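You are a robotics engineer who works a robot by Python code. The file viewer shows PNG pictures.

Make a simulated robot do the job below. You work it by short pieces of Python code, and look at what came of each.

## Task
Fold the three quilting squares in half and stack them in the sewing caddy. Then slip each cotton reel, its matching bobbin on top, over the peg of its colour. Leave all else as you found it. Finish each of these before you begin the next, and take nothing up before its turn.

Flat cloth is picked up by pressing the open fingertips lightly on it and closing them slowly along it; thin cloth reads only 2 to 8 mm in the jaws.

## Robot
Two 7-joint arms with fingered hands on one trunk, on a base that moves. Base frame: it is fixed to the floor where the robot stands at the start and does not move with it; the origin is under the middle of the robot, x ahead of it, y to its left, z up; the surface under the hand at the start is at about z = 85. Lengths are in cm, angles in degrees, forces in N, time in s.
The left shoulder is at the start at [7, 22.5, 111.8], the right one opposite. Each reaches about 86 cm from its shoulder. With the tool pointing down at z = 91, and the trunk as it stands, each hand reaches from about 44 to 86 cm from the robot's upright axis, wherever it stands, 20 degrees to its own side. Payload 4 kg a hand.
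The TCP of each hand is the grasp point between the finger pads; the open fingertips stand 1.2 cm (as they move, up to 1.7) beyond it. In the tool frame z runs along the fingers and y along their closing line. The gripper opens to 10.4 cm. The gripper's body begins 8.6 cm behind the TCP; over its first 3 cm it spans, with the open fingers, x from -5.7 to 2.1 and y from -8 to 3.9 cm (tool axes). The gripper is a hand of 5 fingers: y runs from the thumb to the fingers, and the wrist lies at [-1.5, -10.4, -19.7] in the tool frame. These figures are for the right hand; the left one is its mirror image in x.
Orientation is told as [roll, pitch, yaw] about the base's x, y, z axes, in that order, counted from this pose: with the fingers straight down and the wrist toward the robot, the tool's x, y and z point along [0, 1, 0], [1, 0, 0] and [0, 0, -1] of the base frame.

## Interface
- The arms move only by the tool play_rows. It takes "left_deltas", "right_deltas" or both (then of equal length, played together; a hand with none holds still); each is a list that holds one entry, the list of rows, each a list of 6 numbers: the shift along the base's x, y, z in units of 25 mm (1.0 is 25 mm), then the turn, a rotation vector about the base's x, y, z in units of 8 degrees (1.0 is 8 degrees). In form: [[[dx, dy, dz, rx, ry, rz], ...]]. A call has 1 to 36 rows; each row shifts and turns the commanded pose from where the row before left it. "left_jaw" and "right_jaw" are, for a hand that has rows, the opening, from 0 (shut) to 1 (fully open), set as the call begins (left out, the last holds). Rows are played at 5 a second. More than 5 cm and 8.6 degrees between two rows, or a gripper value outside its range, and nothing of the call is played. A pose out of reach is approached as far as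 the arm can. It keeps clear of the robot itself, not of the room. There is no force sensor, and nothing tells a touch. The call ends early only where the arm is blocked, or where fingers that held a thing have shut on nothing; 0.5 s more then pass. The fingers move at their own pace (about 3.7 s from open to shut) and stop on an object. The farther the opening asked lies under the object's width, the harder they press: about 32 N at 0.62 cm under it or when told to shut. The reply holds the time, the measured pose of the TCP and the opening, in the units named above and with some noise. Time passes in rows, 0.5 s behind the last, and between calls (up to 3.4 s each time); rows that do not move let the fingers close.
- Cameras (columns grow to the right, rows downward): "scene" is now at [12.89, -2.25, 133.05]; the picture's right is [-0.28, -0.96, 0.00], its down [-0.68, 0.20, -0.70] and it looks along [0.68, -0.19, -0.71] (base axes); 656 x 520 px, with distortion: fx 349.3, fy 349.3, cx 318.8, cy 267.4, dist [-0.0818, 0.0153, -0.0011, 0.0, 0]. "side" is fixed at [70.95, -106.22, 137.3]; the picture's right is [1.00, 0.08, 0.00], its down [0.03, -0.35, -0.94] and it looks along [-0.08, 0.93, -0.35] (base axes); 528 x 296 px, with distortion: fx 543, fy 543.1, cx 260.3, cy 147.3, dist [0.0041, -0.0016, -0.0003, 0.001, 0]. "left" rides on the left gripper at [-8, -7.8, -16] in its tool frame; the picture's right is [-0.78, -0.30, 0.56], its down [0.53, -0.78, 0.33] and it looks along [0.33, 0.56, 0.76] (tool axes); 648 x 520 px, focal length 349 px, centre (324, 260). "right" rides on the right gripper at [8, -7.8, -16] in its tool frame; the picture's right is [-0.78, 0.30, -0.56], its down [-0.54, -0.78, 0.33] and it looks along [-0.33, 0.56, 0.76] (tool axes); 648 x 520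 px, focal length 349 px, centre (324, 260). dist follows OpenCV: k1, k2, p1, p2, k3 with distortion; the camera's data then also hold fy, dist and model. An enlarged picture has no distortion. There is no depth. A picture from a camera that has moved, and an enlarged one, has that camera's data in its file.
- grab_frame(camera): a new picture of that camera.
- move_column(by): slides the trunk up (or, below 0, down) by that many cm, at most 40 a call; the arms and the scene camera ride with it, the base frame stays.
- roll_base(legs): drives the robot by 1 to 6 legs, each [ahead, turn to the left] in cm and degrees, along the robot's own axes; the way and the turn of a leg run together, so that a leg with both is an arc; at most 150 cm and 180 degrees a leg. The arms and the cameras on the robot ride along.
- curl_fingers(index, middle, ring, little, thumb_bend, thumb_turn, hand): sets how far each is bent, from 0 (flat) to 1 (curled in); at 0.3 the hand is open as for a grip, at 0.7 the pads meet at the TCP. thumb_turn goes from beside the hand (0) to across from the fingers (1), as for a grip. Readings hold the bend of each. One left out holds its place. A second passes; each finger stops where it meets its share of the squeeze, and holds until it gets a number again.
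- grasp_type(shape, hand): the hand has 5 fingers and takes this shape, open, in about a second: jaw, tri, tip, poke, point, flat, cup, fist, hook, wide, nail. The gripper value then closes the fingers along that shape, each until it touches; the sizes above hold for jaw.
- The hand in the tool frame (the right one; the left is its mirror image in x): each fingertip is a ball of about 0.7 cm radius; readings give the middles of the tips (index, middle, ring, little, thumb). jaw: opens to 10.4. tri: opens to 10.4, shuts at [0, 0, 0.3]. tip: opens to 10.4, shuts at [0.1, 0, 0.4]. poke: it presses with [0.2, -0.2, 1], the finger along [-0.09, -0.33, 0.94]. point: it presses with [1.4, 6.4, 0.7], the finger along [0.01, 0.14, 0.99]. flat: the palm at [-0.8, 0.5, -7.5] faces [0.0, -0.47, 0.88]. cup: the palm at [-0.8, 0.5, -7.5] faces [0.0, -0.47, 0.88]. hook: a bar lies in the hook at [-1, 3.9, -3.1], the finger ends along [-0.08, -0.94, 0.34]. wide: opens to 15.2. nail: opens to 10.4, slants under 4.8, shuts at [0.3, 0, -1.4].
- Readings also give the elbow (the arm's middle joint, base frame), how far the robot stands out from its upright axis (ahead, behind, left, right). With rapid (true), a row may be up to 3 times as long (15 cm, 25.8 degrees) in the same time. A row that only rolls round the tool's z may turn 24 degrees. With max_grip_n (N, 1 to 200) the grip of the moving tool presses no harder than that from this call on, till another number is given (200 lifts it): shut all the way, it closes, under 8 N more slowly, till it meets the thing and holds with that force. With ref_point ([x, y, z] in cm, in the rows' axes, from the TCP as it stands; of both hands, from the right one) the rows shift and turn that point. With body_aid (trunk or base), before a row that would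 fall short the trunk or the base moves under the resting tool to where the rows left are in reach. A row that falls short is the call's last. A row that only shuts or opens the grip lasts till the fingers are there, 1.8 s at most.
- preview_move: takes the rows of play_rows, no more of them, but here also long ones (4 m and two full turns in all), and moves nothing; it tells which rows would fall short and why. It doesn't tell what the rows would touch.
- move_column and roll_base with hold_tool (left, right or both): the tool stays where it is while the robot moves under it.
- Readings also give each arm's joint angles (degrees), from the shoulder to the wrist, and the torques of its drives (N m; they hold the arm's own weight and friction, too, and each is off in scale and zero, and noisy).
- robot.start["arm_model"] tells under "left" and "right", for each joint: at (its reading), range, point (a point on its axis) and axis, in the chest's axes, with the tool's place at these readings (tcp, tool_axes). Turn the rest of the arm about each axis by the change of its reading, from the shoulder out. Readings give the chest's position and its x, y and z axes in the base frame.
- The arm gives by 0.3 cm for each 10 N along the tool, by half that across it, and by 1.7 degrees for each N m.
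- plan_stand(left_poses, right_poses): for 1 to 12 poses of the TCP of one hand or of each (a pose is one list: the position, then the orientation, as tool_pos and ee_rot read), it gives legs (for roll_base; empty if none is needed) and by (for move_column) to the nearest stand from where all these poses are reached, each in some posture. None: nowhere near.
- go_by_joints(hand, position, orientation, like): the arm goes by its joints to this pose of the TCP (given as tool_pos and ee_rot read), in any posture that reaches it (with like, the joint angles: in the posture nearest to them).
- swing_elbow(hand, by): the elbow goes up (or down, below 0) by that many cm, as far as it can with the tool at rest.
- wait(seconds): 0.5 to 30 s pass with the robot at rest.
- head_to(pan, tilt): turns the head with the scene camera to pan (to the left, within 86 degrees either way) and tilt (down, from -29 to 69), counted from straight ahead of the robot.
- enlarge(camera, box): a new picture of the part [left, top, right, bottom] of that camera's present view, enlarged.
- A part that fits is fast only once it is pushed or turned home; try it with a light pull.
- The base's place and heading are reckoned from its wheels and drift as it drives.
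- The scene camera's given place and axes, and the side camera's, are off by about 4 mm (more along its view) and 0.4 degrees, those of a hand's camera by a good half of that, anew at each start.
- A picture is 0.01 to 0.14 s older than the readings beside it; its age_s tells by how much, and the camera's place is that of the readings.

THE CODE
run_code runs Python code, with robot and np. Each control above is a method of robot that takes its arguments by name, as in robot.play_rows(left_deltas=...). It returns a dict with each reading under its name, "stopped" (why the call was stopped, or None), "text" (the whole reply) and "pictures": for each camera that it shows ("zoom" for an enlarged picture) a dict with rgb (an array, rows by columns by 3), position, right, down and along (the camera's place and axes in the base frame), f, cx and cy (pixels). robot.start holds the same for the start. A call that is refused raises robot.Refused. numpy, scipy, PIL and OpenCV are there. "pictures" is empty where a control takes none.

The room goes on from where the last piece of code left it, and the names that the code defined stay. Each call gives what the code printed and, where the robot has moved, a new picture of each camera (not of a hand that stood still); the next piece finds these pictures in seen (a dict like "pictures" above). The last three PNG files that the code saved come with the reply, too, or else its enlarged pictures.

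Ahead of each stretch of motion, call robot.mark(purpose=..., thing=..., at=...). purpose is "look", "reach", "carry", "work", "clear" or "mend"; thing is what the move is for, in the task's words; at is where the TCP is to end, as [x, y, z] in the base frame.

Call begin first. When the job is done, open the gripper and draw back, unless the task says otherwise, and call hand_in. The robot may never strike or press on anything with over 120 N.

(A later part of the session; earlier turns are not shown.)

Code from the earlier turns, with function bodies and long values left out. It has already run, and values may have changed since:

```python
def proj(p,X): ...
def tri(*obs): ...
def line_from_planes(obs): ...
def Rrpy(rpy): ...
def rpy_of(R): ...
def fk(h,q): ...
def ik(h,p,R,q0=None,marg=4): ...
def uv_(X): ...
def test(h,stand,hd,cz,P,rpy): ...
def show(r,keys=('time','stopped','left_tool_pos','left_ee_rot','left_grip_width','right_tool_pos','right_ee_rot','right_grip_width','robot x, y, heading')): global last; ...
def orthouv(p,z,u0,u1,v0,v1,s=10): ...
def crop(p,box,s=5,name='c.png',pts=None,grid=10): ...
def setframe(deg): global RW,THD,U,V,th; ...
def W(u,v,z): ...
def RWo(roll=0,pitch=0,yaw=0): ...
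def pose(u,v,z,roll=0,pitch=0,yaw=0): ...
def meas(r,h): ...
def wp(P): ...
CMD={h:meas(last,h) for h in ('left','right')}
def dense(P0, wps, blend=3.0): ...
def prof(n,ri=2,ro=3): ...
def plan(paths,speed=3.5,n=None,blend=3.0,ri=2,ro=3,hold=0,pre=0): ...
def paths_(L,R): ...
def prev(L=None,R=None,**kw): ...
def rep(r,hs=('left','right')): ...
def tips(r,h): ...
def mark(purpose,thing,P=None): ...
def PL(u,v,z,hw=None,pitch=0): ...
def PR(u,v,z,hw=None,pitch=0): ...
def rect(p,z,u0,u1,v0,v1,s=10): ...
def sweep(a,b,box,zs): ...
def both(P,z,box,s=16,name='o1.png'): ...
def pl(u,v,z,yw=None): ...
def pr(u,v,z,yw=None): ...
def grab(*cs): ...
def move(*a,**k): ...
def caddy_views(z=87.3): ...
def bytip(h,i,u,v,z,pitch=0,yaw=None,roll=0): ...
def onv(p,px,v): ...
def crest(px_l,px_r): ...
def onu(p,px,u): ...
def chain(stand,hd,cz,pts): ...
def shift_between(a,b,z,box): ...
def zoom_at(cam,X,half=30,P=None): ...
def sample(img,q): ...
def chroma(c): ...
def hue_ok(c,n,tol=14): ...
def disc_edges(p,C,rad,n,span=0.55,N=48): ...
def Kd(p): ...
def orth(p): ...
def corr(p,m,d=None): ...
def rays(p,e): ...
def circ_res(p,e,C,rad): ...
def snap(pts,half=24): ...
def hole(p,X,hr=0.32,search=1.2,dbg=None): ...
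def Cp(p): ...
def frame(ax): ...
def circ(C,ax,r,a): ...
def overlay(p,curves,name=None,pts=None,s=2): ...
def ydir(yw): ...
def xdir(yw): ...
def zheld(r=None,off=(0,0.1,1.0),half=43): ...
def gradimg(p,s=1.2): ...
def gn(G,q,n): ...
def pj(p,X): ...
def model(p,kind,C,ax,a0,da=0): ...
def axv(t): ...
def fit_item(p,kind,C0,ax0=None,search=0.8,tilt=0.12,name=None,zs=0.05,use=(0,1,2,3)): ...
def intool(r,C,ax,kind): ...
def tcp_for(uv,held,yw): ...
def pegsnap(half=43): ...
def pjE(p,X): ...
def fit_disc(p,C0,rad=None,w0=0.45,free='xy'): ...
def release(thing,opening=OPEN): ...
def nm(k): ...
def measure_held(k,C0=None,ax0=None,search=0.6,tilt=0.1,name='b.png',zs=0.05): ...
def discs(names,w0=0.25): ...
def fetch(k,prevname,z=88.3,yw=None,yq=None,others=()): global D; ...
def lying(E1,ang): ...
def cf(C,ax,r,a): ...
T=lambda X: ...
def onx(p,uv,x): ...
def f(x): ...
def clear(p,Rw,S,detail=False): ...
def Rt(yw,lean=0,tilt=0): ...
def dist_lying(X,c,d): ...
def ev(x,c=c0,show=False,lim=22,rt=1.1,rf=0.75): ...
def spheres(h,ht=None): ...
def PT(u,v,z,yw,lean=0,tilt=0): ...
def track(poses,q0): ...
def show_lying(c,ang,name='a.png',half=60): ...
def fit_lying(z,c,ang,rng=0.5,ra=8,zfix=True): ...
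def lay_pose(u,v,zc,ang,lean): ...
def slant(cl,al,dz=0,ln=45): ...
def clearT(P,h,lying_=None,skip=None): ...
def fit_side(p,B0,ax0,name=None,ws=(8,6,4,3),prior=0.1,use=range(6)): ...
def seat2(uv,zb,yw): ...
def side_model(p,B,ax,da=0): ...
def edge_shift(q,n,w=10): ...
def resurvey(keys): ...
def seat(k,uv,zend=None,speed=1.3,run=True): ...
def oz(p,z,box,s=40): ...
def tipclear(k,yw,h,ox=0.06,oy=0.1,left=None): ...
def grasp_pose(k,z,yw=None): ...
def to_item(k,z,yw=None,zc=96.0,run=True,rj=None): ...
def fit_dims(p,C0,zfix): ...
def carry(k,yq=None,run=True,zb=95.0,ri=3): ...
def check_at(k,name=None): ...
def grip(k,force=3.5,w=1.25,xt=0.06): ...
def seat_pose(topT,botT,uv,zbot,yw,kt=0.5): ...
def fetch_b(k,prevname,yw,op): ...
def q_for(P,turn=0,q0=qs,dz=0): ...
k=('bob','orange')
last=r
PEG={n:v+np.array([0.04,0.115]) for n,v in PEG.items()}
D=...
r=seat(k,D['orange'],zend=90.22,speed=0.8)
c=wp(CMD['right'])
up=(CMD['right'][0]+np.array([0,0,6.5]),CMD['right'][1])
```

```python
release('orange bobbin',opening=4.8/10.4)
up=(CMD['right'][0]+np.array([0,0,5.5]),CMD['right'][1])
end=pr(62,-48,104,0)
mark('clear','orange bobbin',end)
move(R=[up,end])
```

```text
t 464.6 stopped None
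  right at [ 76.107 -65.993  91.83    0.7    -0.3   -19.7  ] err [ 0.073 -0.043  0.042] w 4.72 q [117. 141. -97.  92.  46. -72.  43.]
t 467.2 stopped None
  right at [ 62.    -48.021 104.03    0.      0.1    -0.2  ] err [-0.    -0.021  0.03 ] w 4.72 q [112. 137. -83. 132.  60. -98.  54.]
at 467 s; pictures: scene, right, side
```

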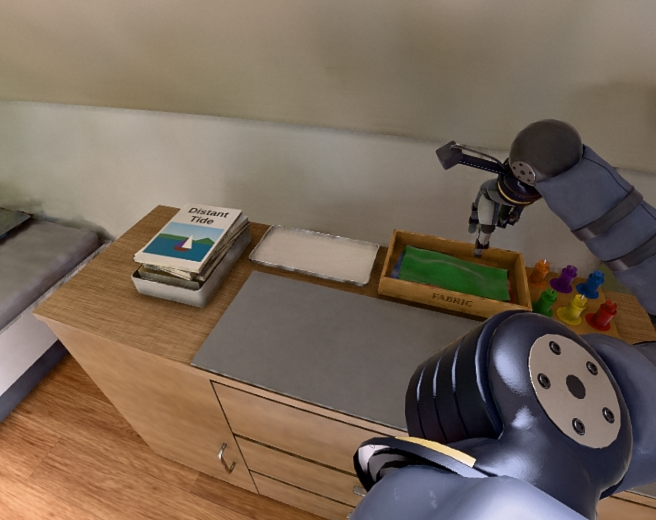

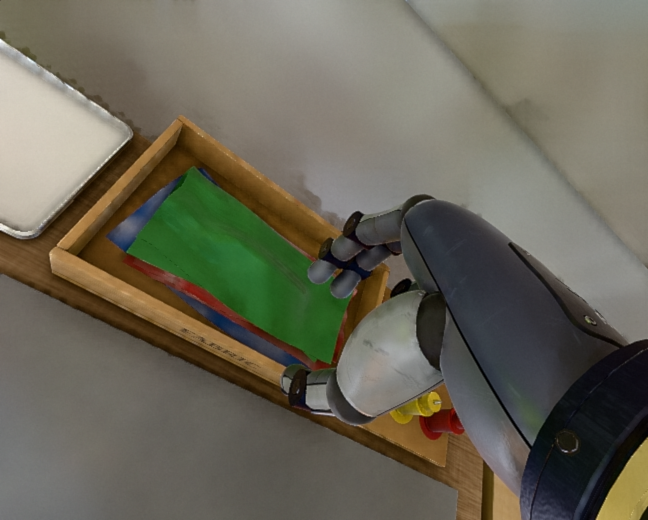

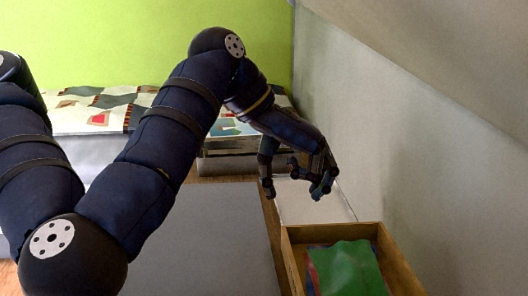

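```python
z1=robot.enlarge(camera='scene',box=[515,245,635,345])
z2=robot.enlarge(camera='scene',box=[370,210,540,330])
from PIL import Image
Image.fromarray(z1['pictures']['zoom']['rgb']).resize((1200,1000)).save('f1.png')
Image.fromarray(z2['pictures']['zoom']['rgb']).save('f2.png')
```

```text
at 467 s; pictures: f1.png, f2.png
```

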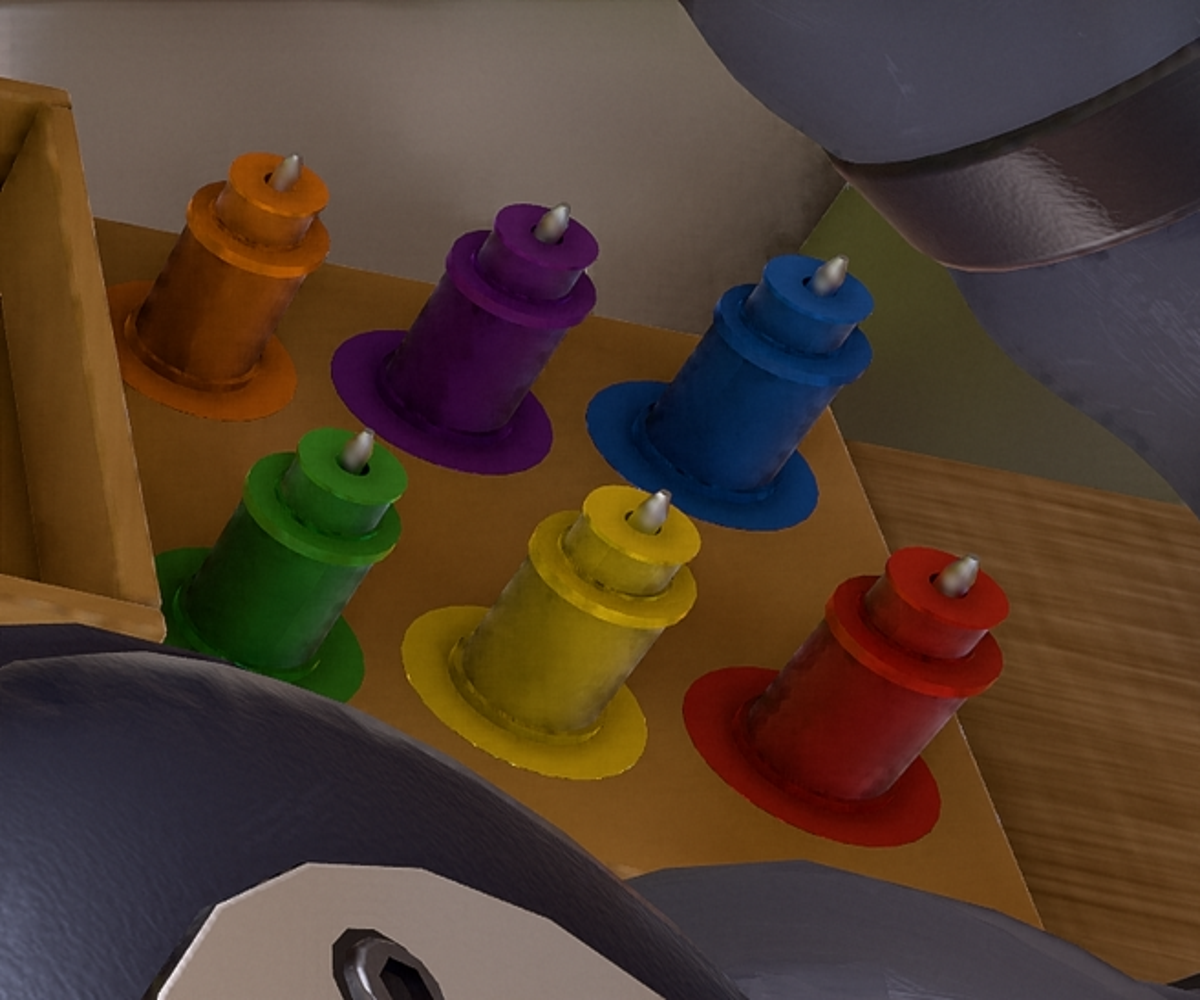

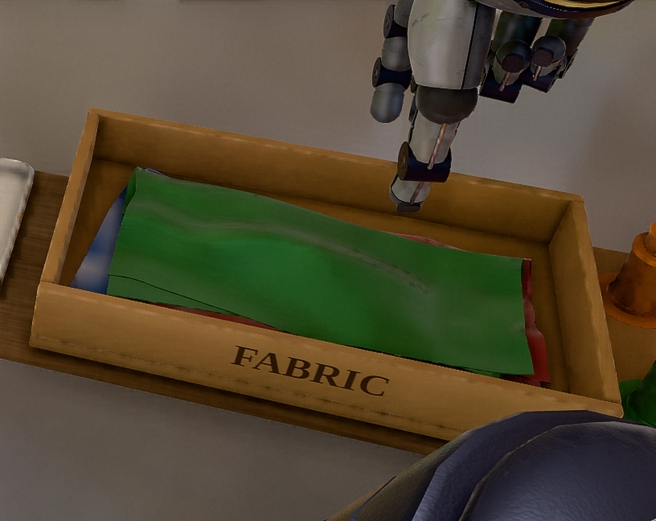

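```python
end=pr(57,-42,105,8)
p=prev(R=[end])
if 'every row is in reach' in p['text']:
    mark('clear','hands',end)
    move(L=[CMD['left']],R=[end],lj=1.0,rj=1.0,n=8,hold=2)
print(last['left_grip_width'],last['right_grip_width'])
```

```text
4 rows: every row is in reach
right fingertips at the last pose, as now bent (base frame): [[66.3, -29.2, 104.7], [66.9, -30.9, 104.7], [63.8, -33.6, 110.7], [64.1, -34.7, 111.3], [60.6, -32.0, 104.8]]
t 469.3 stopped None
  left at [ -8.053   7.365 103.98    0.1     0.     72.6  ] err [ 0.028 -0.015  0.02 ] w 10.37 q [ 75.  65. -60. 133.  62. -91.  64.]
  right at [ 57.032 -41.965 105.08    0.2    -0.1     7.9  ] err [0.032 0.035 0.08 ] w 9.69 q [108. 131. -80. 141.  65. -99.  62.]
10.37 9.69
at 469 s; pictures: scene, right, left, side
```

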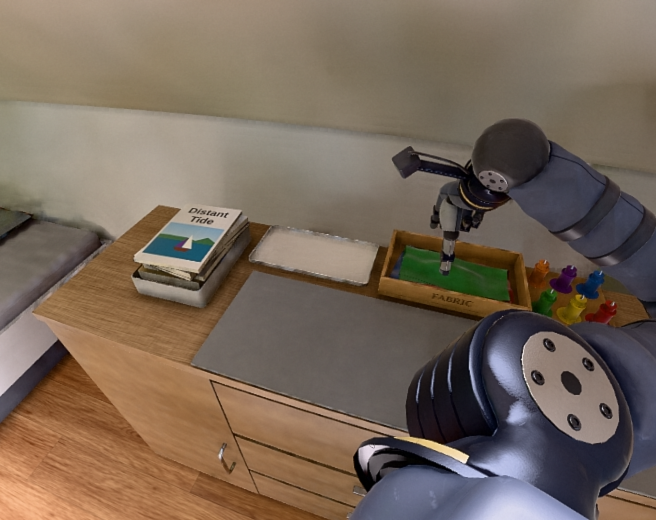

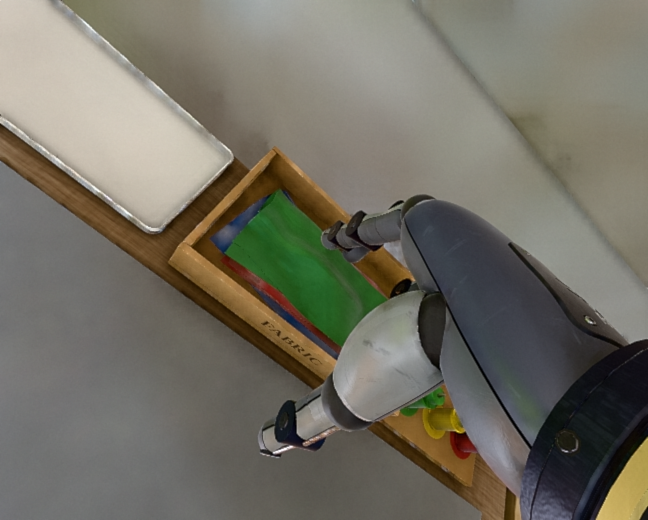

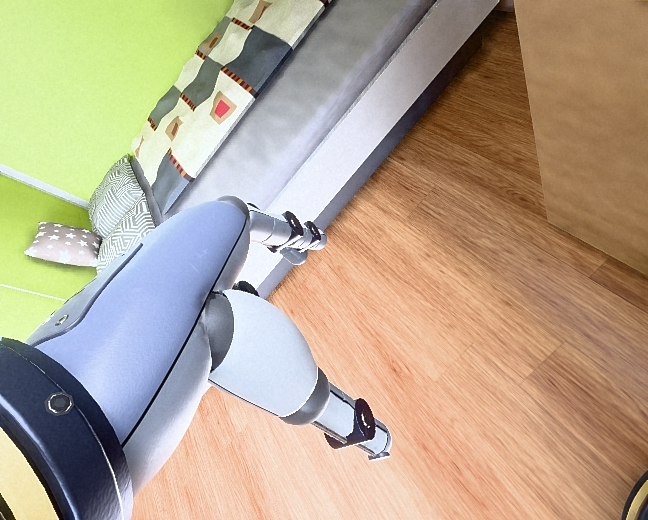

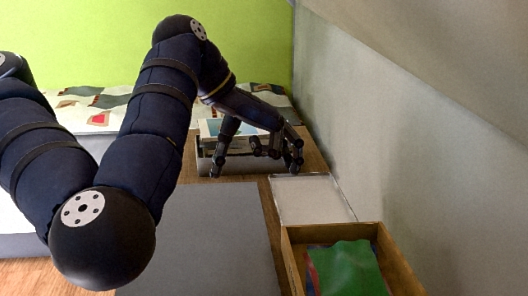

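Request:
hand_in()

```text
Handed in.
```

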